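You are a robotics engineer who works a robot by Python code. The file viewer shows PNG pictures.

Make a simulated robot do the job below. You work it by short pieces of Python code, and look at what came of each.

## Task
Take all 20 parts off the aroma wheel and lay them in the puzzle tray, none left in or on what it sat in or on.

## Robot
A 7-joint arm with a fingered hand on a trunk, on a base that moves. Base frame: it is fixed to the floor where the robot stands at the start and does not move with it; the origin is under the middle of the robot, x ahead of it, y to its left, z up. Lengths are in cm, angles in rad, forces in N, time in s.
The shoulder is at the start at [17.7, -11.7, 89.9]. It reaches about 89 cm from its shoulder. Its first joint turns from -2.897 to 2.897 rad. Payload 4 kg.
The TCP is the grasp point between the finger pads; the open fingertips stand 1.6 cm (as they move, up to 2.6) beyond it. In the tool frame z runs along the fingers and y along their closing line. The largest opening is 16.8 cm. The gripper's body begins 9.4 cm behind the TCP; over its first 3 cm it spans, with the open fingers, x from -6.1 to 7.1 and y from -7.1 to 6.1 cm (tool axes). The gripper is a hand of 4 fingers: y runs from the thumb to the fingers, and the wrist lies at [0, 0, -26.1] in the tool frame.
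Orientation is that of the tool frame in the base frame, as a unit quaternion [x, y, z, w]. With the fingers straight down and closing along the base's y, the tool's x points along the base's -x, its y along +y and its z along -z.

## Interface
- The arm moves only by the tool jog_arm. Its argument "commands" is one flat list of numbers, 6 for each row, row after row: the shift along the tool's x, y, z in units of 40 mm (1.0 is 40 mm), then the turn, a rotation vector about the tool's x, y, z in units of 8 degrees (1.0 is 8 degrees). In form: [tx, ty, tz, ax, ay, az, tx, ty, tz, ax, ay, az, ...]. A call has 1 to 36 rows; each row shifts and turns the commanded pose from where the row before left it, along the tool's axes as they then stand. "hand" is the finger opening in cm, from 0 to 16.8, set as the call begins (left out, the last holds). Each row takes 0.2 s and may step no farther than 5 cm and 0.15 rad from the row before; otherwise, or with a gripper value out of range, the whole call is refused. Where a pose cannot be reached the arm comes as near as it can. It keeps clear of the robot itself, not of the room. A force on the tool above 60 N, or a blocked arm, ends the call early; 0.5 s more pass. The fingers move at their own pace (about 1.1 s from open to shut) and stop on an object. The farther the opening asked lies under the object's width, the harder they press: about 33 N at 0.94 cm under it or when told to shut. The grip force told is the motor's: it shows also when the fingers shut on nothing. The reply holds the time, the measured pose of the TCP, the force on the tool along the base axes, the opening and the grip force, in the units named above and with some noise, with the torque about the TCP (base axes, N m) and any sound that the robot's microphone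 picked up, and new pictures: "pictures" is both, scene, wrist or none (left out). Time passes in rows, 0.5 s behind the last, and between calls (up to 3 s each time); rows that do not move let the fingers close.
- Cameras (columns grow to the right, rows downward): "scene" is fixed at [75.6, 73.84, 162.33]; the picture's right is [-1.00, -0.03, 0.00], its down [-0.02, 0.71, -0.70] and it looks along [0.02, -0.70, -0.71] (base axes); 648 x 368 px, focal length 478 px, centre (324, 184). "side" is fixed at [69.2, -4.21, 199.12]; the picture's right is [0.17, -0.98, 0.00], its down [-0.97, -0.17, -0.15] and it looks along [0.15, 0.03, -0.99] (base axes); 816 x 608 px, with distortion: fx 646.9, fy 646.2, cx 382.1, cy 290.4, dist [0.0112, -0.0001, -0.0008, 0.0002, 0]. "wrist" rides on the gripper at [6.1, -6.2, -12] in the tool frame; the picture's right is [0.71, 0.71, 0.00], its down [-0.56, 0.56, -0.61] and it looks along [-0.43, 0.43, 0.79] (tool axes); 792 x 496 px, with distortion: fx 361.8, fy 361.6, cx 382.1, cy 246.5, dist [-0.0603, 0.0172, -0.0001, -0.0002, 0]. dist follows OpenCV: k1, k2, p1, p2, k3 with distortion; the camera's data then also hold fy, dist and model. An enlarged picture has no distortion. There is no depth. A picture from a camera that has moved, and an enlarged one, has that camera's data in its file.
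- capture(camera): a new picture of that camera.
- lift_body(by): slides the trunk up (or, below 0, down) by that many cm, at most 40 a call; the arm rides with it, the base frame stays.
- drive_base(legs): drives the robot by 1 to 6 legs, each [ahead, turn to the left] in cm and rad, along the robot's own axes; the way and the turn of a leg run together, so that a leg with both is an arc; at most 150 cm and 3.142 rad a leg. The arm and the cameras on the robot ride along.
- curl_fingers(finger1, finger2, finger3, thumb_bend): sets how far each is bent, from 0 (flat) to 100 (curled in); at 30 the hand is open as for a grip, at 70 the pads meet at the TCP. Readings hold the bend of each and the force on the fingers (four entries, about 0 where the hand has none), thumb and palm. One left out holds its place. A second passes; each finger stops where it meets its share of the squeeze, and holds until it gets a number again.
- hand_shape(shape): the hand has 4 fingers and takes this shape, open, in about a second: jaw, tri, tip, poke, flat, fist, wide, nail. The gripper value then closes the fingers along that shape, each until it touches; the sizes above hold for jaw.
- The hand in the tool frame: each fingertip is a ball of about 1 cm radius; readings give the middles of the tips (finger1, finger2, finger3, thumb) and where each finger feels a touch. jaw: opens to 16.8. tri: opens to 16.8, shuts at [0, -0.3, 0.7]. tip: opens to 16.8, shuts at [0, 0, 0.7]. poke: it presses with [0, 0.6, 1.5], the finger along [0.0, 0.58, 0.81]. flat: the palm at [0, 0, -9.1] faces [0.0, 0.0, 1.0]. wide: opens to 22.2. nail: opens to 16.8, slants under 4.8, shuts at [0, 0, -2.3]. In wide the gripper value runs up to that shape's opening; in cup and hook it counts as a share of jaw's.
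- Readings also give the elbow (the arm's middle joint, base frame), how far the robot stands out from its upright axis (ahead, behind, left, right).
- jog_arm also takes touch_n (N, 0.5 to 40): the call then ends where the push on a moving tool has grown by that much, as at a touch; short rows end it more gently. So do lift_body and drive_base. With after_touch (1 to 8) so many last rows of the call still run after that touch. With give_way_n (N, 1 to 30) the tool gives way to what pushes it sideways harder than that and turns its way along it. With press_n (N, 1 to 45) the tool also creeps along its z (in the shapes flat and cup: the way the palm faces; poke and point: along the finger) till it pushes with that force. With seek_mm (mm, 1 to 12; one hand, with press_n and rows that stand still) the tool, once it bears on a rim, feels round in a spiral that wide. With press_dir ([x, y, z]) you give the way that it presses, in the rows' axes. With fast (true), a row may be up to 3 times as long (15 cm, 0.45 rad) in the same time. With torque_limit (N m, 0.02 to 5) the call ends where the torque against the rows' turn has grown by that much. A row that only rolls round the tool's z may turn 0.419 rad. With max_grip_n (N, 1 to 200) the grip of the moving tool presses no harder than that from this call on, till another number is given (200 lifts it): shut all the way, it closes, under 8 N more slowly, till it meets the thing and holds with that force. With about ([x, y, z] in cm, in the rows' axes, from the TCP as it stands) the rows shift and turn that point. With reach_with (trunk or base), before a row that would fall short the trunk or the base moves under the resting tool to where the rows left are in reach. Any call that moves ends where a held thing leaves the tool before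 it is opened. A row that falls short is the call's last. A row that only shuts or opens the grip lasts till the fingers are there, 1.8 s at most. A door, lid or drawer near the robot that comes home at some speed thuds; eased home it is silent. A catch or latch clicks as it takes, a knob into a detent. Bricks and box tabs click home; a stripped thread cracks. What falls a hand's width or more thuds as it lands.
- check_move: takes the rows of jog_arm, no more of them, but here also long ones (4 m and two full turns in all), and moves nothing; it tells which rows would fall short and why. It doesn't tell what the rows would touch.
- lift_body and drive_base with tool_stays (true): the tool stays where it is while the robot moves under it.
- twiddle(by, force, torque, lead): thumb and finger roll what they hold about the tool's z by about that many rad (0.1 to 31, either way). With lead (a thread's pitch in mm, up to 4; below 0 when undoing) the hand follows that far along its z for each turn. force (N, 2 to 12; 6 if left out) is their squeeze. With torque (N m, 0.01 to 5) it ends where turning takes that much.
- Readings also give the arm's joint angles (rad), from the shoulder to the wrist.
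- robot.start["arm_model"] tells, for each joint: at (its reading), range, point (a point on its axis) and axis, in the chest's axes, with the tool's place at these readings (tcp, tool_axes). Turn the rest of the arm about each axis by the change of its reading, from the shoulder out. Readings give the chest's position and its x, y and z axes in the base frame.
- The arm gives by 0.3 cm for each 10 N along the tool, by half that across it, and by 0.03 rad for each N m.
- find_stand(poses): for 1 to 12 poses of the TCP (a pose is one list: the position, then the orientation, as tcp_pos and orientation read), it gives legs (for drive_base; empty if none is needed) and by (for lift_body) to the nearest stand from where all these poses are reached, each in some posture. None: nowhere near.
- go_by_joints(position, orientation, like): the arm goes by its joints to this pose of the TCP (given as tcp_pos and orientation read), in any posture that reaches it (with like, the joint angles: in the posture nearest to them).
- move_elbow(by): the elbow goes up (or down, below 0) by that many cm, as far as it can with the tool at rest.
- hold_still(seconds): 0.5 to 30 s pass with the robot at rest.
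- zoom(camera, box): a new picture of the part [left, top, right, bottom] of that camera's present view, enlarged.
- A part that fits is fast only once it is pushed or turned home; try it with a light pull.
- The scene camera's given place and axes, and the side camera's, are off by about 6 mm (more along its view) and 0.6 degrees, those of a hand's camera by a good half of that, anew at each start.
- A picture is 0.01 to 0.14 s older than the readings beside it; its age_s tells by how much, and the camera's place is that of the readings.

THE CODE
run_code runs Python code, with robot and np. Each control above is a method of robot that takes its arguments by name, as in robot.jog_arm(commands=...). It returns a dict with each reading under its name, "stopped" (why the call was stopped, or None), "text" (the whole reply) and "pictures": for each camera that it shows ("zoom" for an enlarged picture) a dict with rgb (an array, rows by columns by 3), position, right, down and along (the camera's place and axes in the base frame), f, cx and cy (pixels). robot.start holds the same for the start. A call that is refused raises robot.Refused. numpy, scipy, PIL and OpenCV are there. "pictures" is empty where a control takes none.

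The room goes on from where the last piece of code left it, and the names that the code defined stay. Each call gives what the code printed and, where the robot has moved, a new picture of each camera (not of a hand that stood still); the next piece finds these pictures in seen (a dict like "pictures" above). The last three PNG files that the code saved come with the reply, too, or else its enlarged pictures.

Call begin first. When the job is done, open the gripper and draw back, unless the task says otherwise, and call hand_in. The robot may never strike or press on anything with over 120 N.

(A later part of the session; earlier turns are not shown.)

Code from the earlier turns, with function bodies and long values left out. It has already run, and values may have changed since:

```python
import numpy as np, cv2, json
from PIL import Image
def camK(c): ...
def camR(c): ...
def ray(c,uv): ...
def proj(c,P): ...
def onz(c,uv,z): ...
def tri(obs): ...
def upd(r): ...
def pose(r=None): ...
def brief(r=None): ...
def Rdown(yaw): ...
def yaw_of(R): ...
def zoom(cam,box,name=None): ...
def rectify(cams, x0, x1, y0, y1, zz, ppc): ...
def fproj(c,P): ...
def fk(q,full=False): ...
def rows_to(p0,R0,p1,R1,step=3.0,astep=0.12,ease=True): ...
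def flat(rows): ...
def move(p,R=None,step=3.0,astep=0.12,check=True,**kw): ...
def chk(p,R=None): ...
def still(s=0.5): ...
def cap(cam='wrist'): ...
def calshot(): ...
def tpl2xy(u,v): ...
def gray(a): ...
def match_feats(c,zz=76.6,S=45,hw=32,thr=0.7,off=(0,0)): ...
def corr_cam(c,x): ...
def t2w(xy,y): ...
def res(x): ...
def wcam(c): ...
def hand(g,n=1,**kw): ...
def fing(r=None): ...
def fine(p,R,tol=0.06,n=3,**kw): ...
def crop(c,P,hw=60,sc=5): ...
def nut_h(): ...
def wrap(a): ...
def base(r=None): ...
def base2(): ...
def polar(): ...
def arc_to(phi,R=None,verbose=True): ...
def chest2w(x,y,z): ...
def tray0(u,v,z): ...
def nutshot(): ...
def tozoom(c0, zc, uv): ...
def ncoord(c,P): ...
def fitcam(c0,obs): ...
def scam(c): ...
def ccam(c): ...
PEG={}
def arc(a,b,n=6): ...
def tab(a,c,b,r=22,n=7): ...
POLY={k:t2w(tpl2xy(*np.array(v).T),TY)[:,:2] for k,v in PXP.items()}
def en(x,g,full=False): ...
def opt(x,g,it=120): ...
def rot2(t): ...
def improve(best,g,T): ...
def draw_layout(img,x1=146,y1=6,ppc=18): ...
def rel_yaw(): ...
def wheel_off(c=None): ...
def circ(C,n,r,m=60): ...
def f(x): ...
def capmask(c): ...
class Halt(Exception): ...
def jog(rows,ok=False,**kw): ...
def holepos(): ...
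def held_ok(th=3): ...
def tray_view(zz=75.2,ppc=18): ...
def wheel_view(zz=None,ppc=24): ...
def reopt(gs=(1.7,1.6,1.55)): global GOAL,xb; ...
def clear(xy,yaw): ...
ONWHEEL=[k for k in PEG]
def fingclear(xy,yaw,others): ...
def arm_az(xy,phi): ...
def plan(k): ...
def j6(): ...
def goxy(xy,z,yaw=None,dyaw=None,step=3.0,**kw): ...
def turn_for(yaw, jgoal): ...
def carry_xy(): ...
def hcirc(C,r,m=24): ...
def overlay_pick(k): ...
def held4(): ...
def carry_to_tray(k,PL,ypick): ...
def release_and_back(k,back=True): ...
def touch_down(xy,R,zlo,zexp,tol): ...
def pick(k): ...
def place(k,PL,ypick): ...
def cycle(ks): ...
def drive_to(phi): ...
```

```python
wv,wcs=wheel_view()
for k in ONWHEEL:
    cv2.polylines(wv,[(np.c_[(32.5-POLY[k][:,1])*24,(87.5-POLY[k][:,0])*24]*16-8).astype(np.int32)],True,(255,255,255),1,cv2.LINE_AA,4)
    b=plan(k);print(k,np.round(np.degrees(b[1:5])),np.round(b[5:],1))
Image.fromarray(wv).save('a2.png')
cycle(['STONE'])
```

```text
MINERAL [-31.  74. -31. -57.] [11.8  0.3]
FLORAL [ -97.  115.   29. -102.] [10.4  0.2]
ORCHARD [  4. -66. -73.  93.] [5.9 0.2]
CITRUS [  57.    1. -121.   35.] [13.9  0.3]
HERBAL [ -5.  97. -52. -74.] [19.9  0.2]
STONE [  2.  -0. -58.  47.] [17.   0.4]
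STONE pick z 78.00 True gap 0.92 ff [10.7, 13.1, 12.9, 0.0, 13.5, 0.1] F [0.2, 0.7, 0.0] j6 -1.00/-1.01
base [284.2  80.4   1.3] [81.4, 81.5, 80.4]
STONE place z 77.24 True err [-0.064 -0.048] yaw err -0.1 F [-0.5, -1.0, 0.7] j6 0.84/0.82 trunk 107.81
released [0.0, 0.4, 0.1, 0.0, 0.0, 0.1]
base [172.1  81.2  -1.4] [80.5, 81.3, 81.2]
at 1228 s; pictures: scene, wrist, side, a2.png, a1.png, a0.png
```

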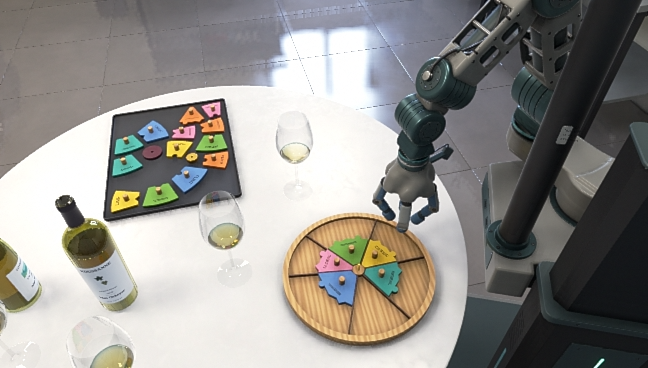

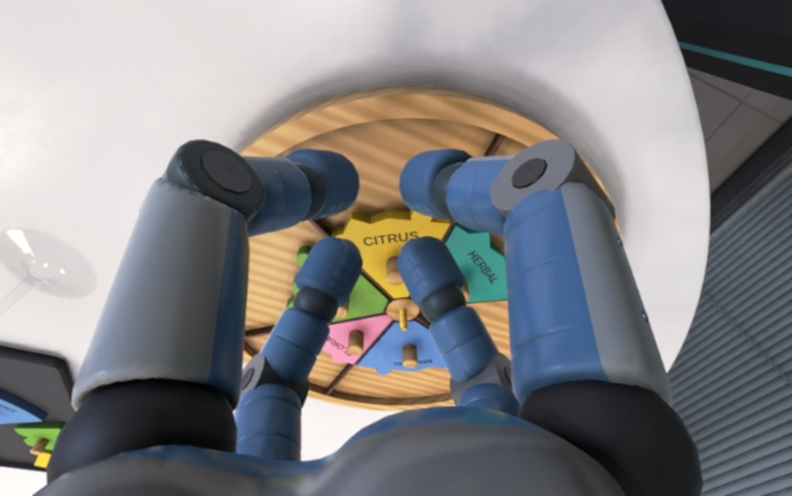

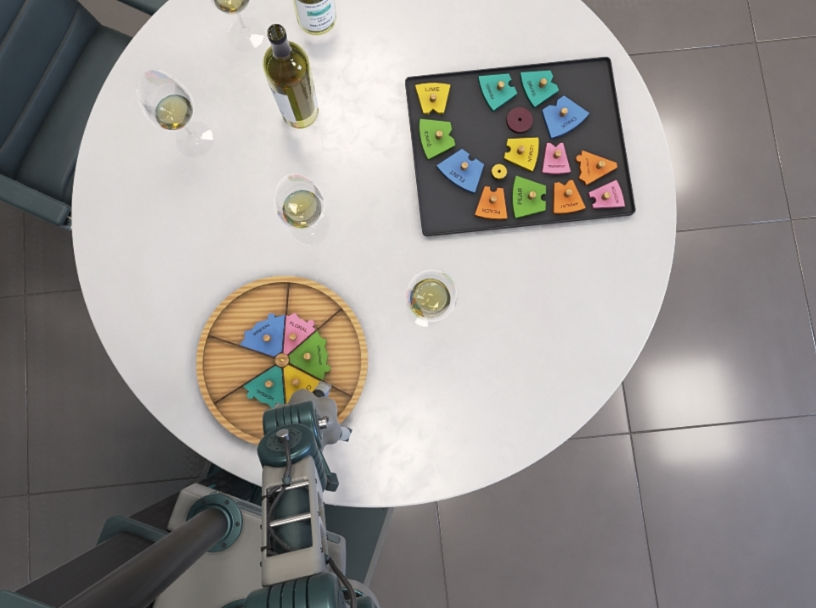

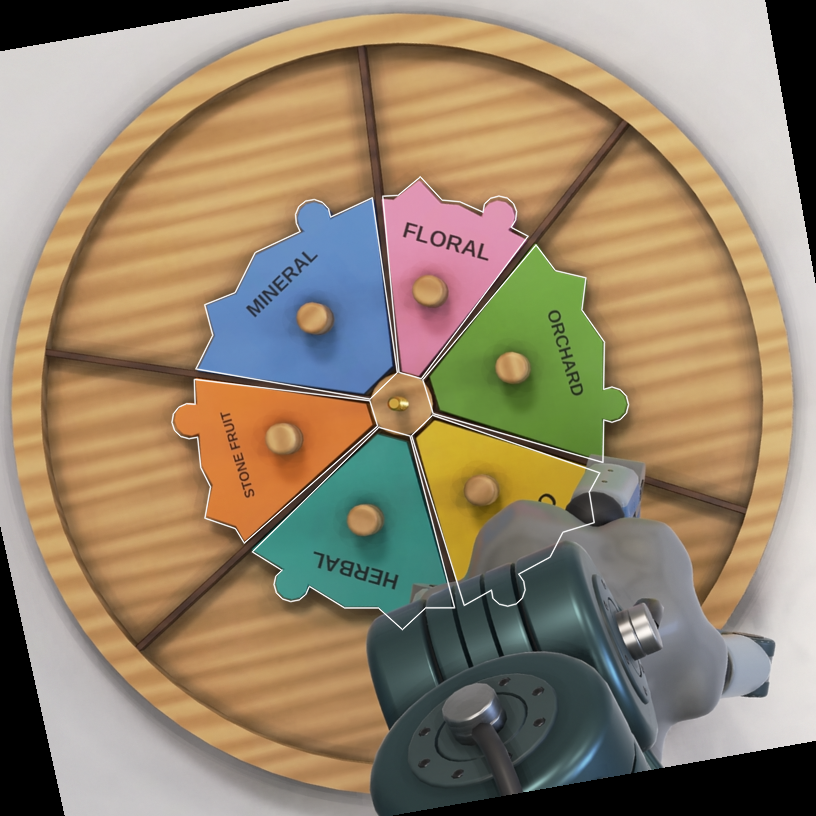

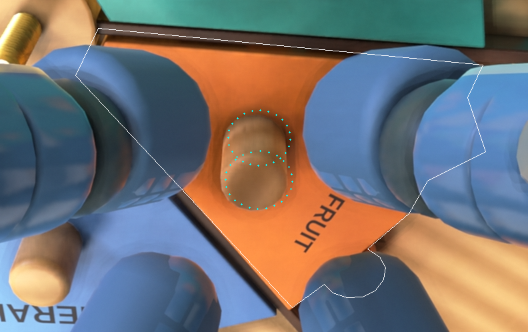

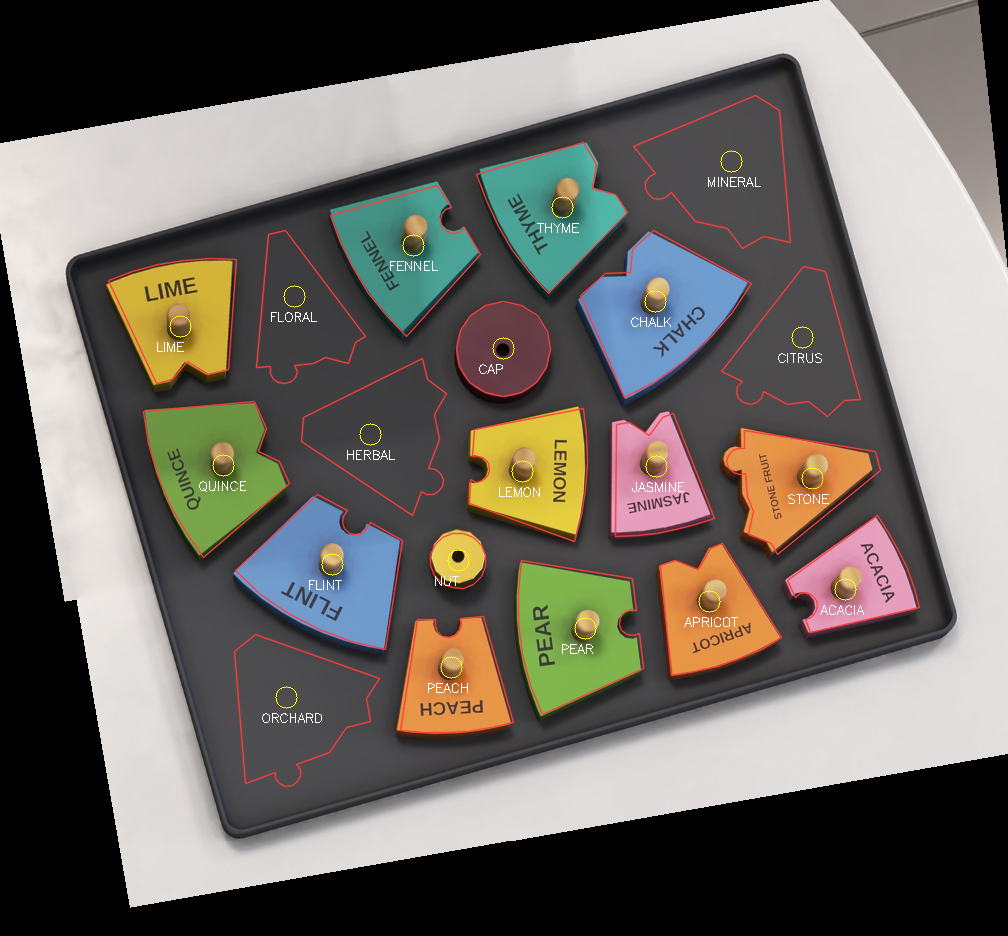

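```python
dF=np.array([-0.17,0.04]);PEG['FLORAL'][:2]+=dF;POLY['FLORAL']=POLY['FLORAL']+dF
cycle(['HERBAL','MINERAL'])
```

```text
HERBAL pick z 78.21 True gap 0.82 ff [9.4, 9.9, 7.6, 0.0, 9.4, 0.1] F [-0.6, 0.7, -0.3] j6 -0.32/-0.33
base [284.7  80.6  -0.1] [80.9, 82.0, 80.6]
HERBAL place z 77.24 True err [-0.037  0.048] yaw err 0.3 F [0.3, -0.3, 0.4] j6 -0.73/-0.71 trunk 108.03
released [0.1, 0.3, 0.0, 0.0, 0.0, 0.1]
base [172.6  81.1  -0.7] [81.0, 80.3, 81.1]
MINERAL pick z 78.12 True gap 0.69 ff [9.2, 9.7, 8.6, 0.1, 10.6, 0.0] F [-0.3, 0.7, -0.2] j6 -0.64/-0.65
base [284.5  81.    0.9] [80.2, 81.6, 81.0]
MINERAL place z 77.17 True err [0.129 0.003] yaw err 0.1 F [0.9, 0.0, 1.6] j6 -1.11/-1.10 trunk 108.05
released [0.0, 0.0, 0.1, 0.0, 0.0, 0.0]
base [171.8  80.8   1.1] [81.8, 80.5, 80.8]
at 1343 s; pictures: scene, wrist, side, a1.png, a0.png
```

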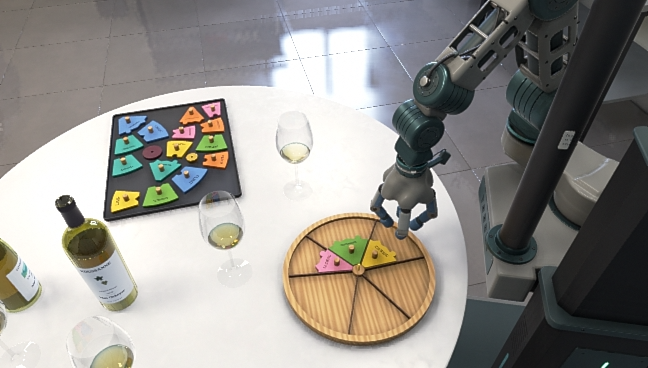

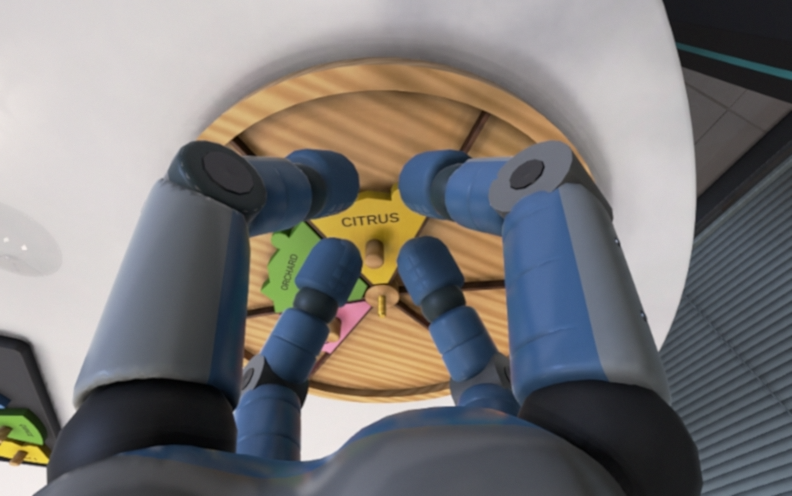

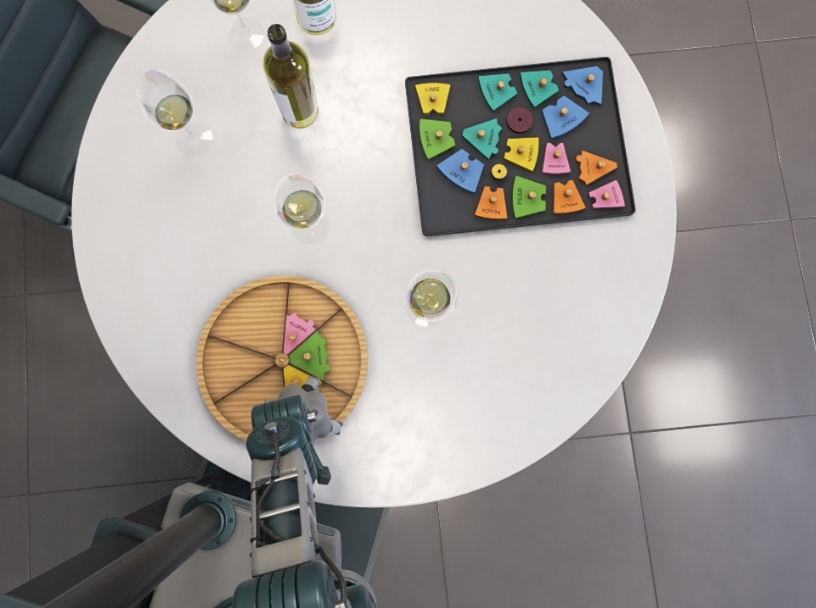

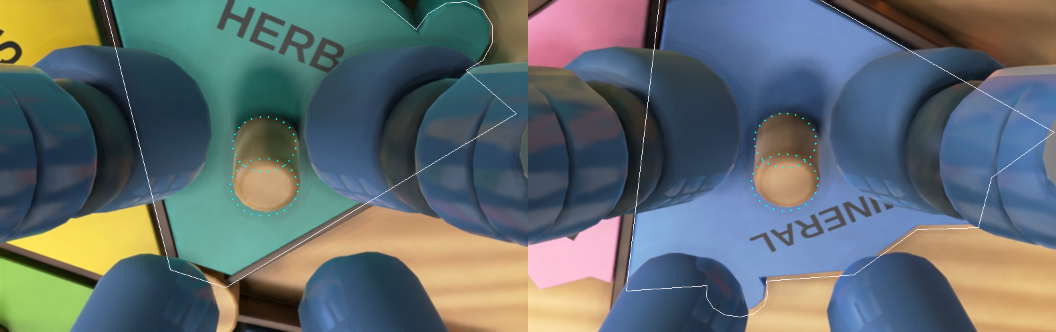

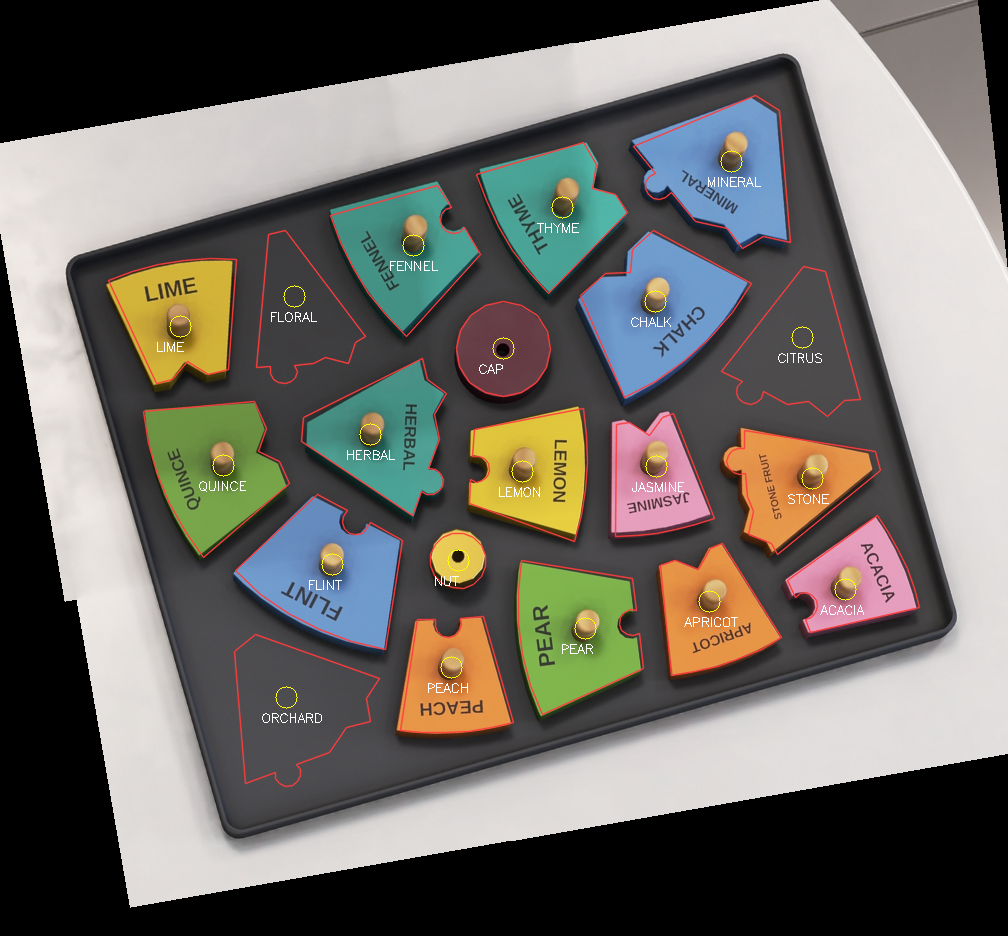

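```python
cycle(['CITRUS','FLORAL'])
b=plan('ORCHARD');print(np.round(np.degrees(b[1:5])),np.round(b[5:],1))
```

```text
CITRUS pick z 77.96 True gap 0.53 ff [8.0, 11.5, 10.6, 0.0, 12.5, 0.1] F [-0.4, -0.6, 0.1] j6 -1.54/-1.54
base [283.4  80.6   1.4] [81.0, 81.1, 80.6]
CITRUS place z 77.28 True err [-0.029 -0.153] yaw err -0.0 F [0.5, 0.3, 0.9] j6 1.17/1.18 trunk 108.14
released [0.1, 0.0, 0.1, 0.0, 0.0, 0.0]
base [172.3  80.8  -0.8] [80.9, 81.0, 80.8]
FLORAL pick z 78.14 True gap 0.68 ff [10.6, 11.7, 9.4, 0.1, 9.0, 0.0] F [0.3, 0.2, 0.1] j6 0.26/0.24
base [283.8  80.6  -0. ] [81.3, 81.6, 80.6]
FLORAL place z 77.07 True err [ 0.088 -0.038] yaw err 0.2 F [-0.3, 0.1, 0.6] j6 -2.07/-2.05 trunk 108.22
released [0.0, 0.0, 0.1, 0.0, 0.0, 0.0]
base [171.6  81.9   2.8] [81.9, 80.4, 81.9]
[  43.  -27. -112.   54.] [6.  0.9]
at 1465 s; pictures: scene, wrist, side, a1.png, a0.png
```

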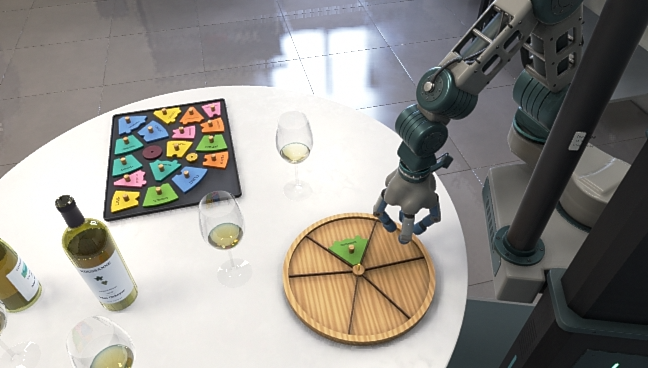

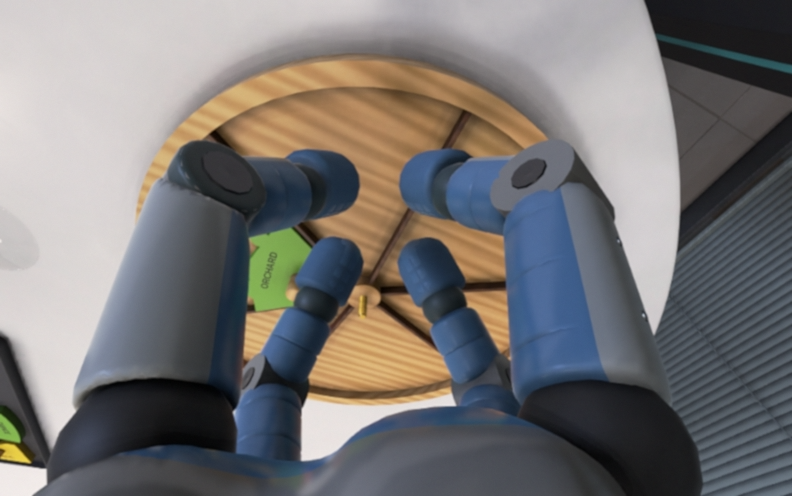

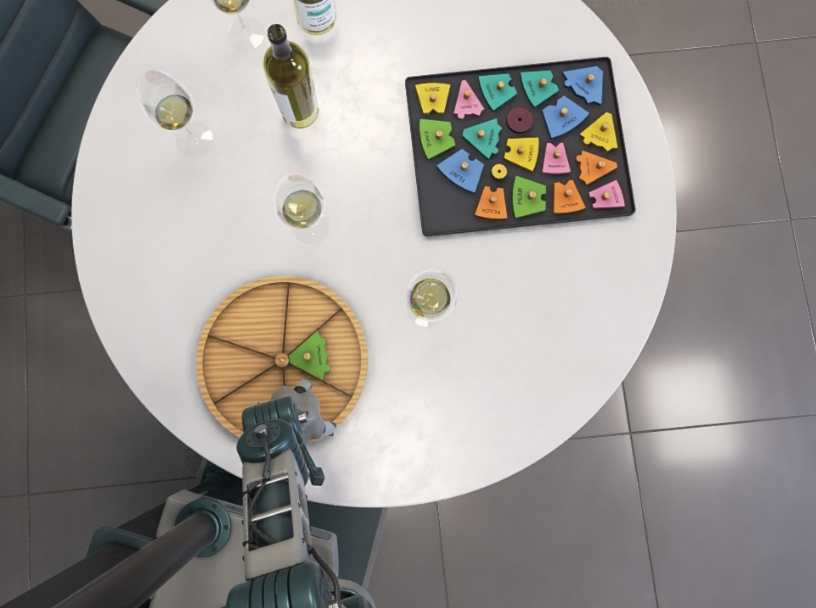

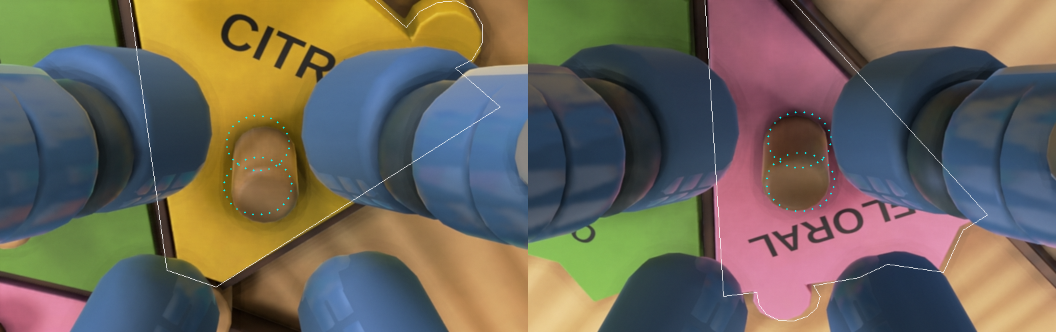

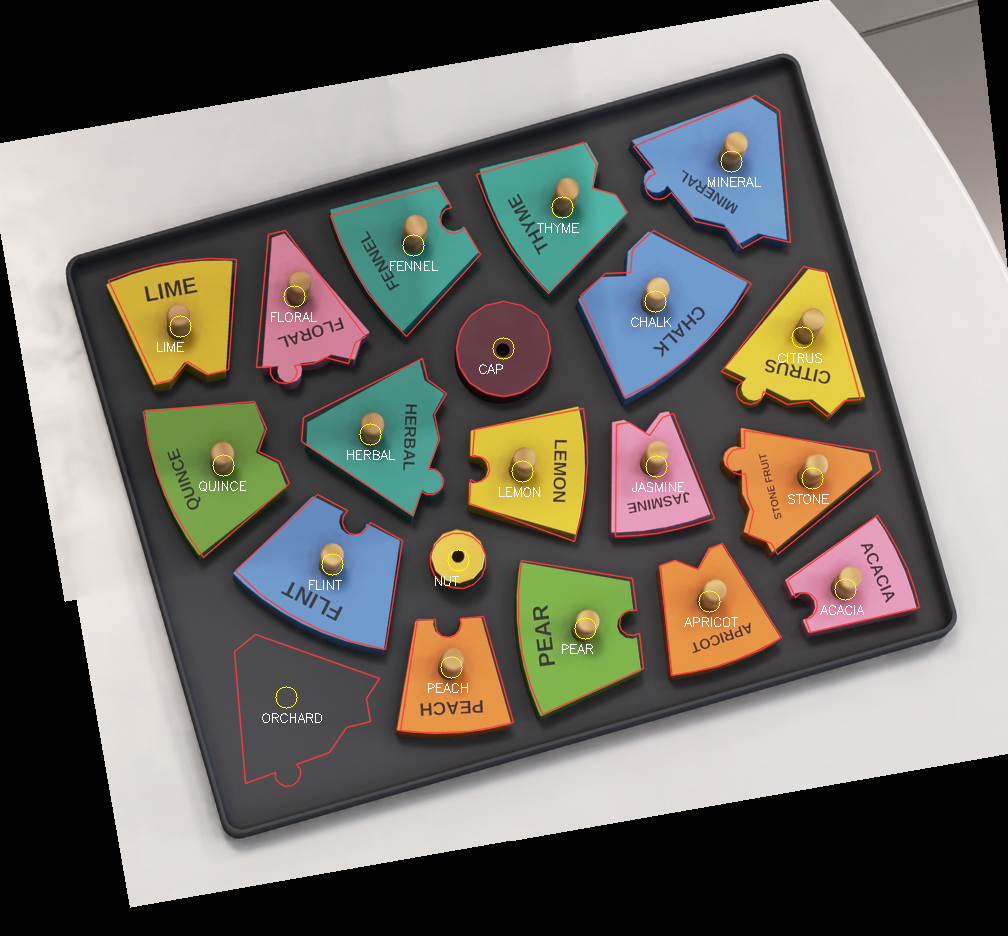

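```python
k='ORCHARD';PL,ypick,img=pick(k);place(k,PL,ypick);release_and_back(k,back=False)
p,R=pose();move([p[0],p[1],108],R,step=3)
drive_to(225)
r=hand(16.8,n=6,max_grip_n=200);brief();fing()
r=still(2)
tv,cs=tray_view(75.35);Image.fromarray(tv).save('a0.png')
wv,wcs=wheel_view();Image.fromarray(wv).save('a1.png')
zoom('scene',[95,90,255,228],'a2.png');
```

```text
ORCHARD pick z 77.98 True gap 0.85 ff [12.7, 11.3, 12.3, 0.1, 14.7, 0.0] F [0.0, -1.6, 0.4] j6 -1.96/-1.95
base [283.3  80.5   1. ] [81.9, 80.1, 80.5]
ORCHARD place z 77.17 True err [ 0.08  -0.068] yaw err -0.0 F [0.5, 0.4, 1.9] j6 0.94/0.94 trunk 108.27
released [0.0, 0.0, 0.0, 0.0, 0.0, 0.0]
base [224.8  80.7  -0.9] [81.7, 80.7]
t 1533.8 tcp [ 77.16 -29.38 108.2 ] yaw 43.9 tilt 0.1 F [0.2, -0.2, -0.4] gap 16.81 grip 0.0 stop None
jaw gap 16.81 grip 0.0 bend [30.0, 30.0, 30.0, 30.0] ff [0.0, 0.0, 0.0, 0.1, 0.1, 0.0] tips [[9.39, -0.02, 0.71], [-0.04, 9.36, 0.76], [-9.46, 0.02, 0.69], [-0.04, -9.37, 0.69]]
at 1536 s; pictures: scene, wrist, side, a0.png, a1.png, a2.png
```

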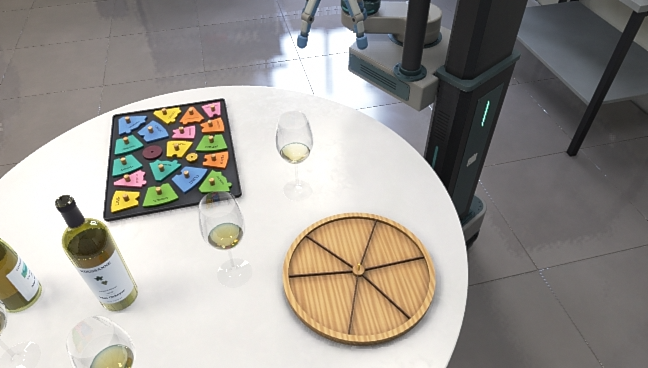

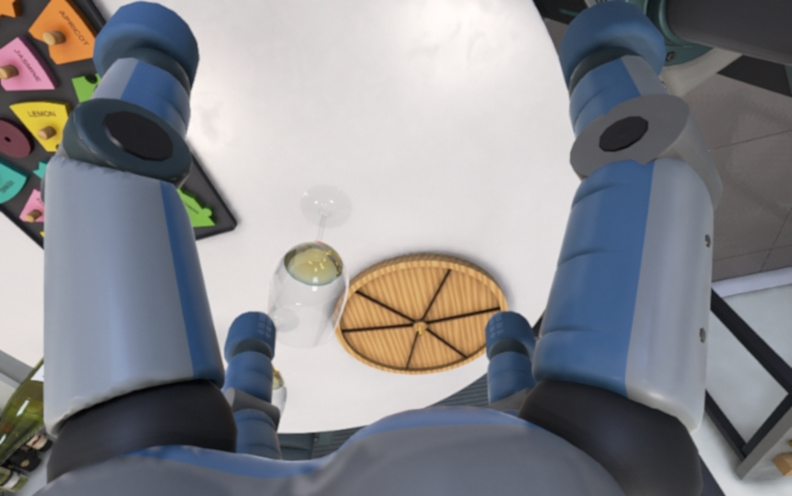

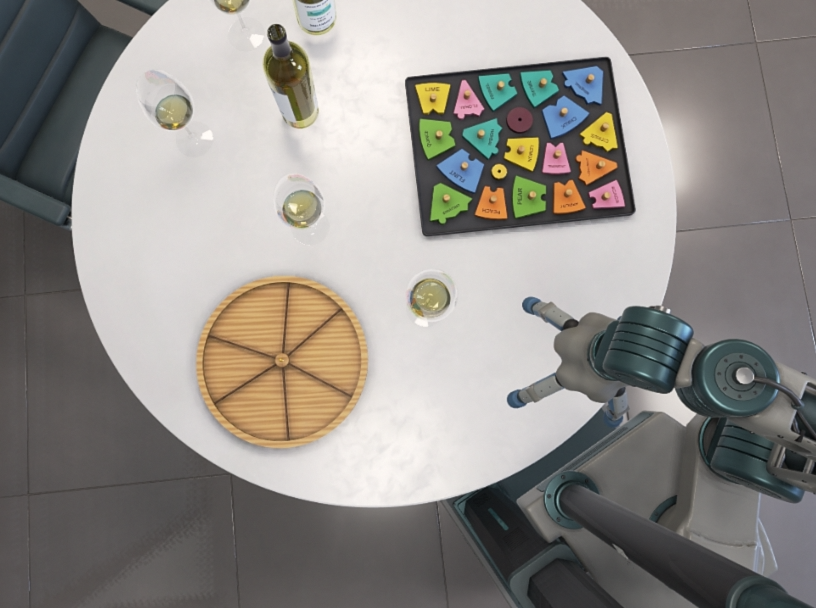

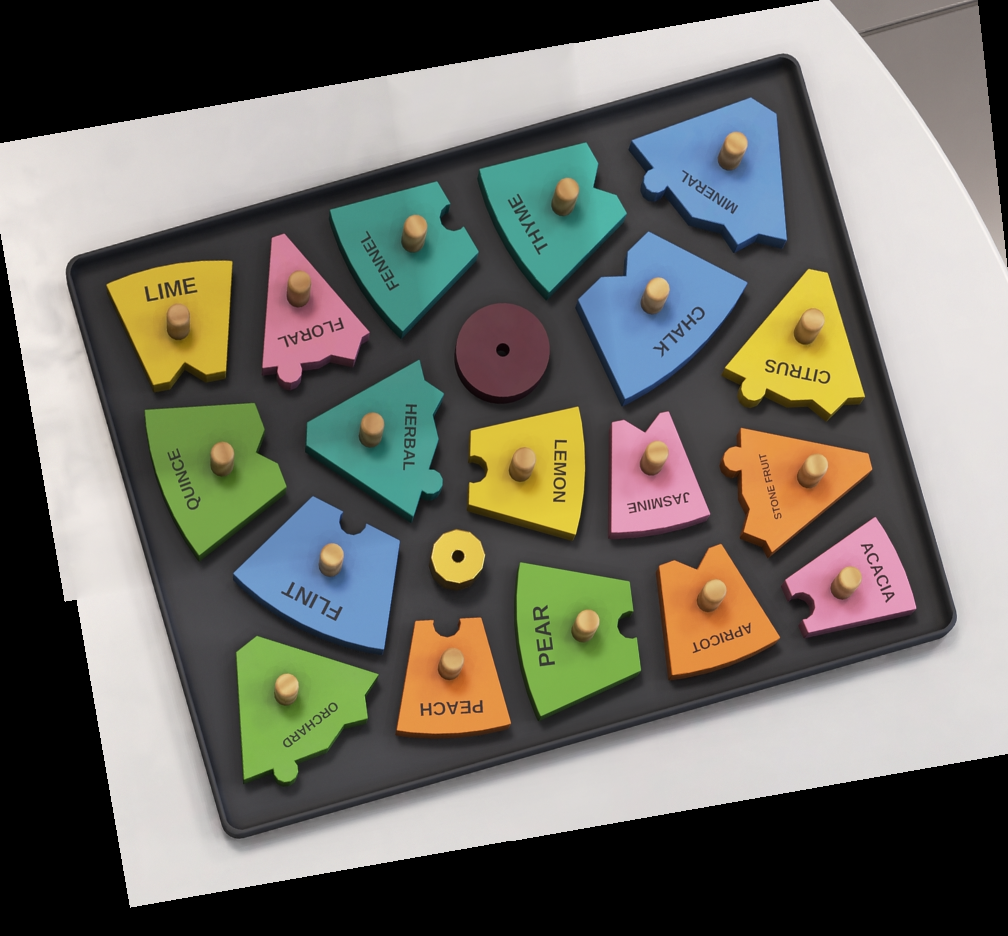

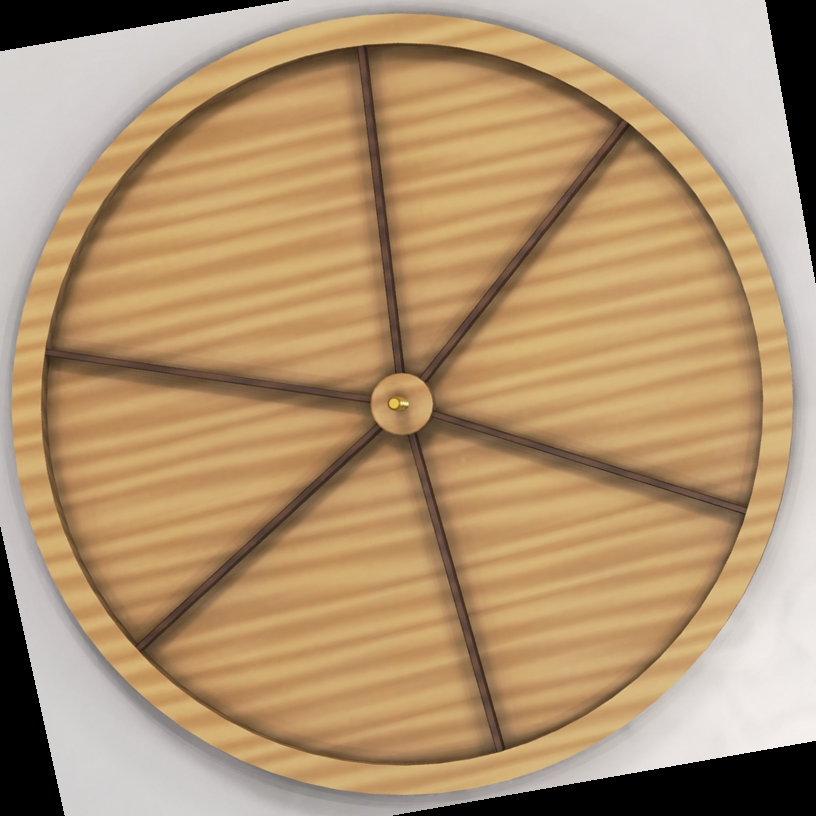

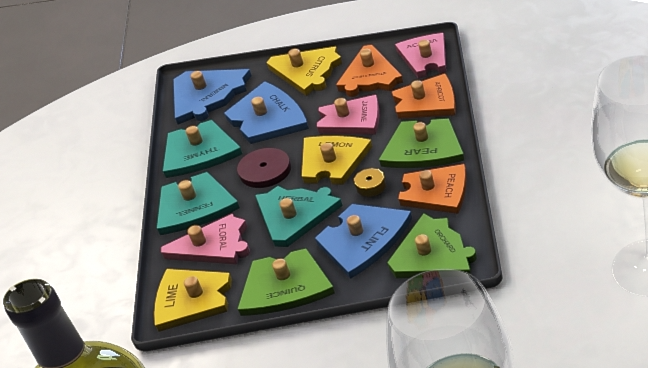

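Request:
hand_in()

```text
Handed in.
```

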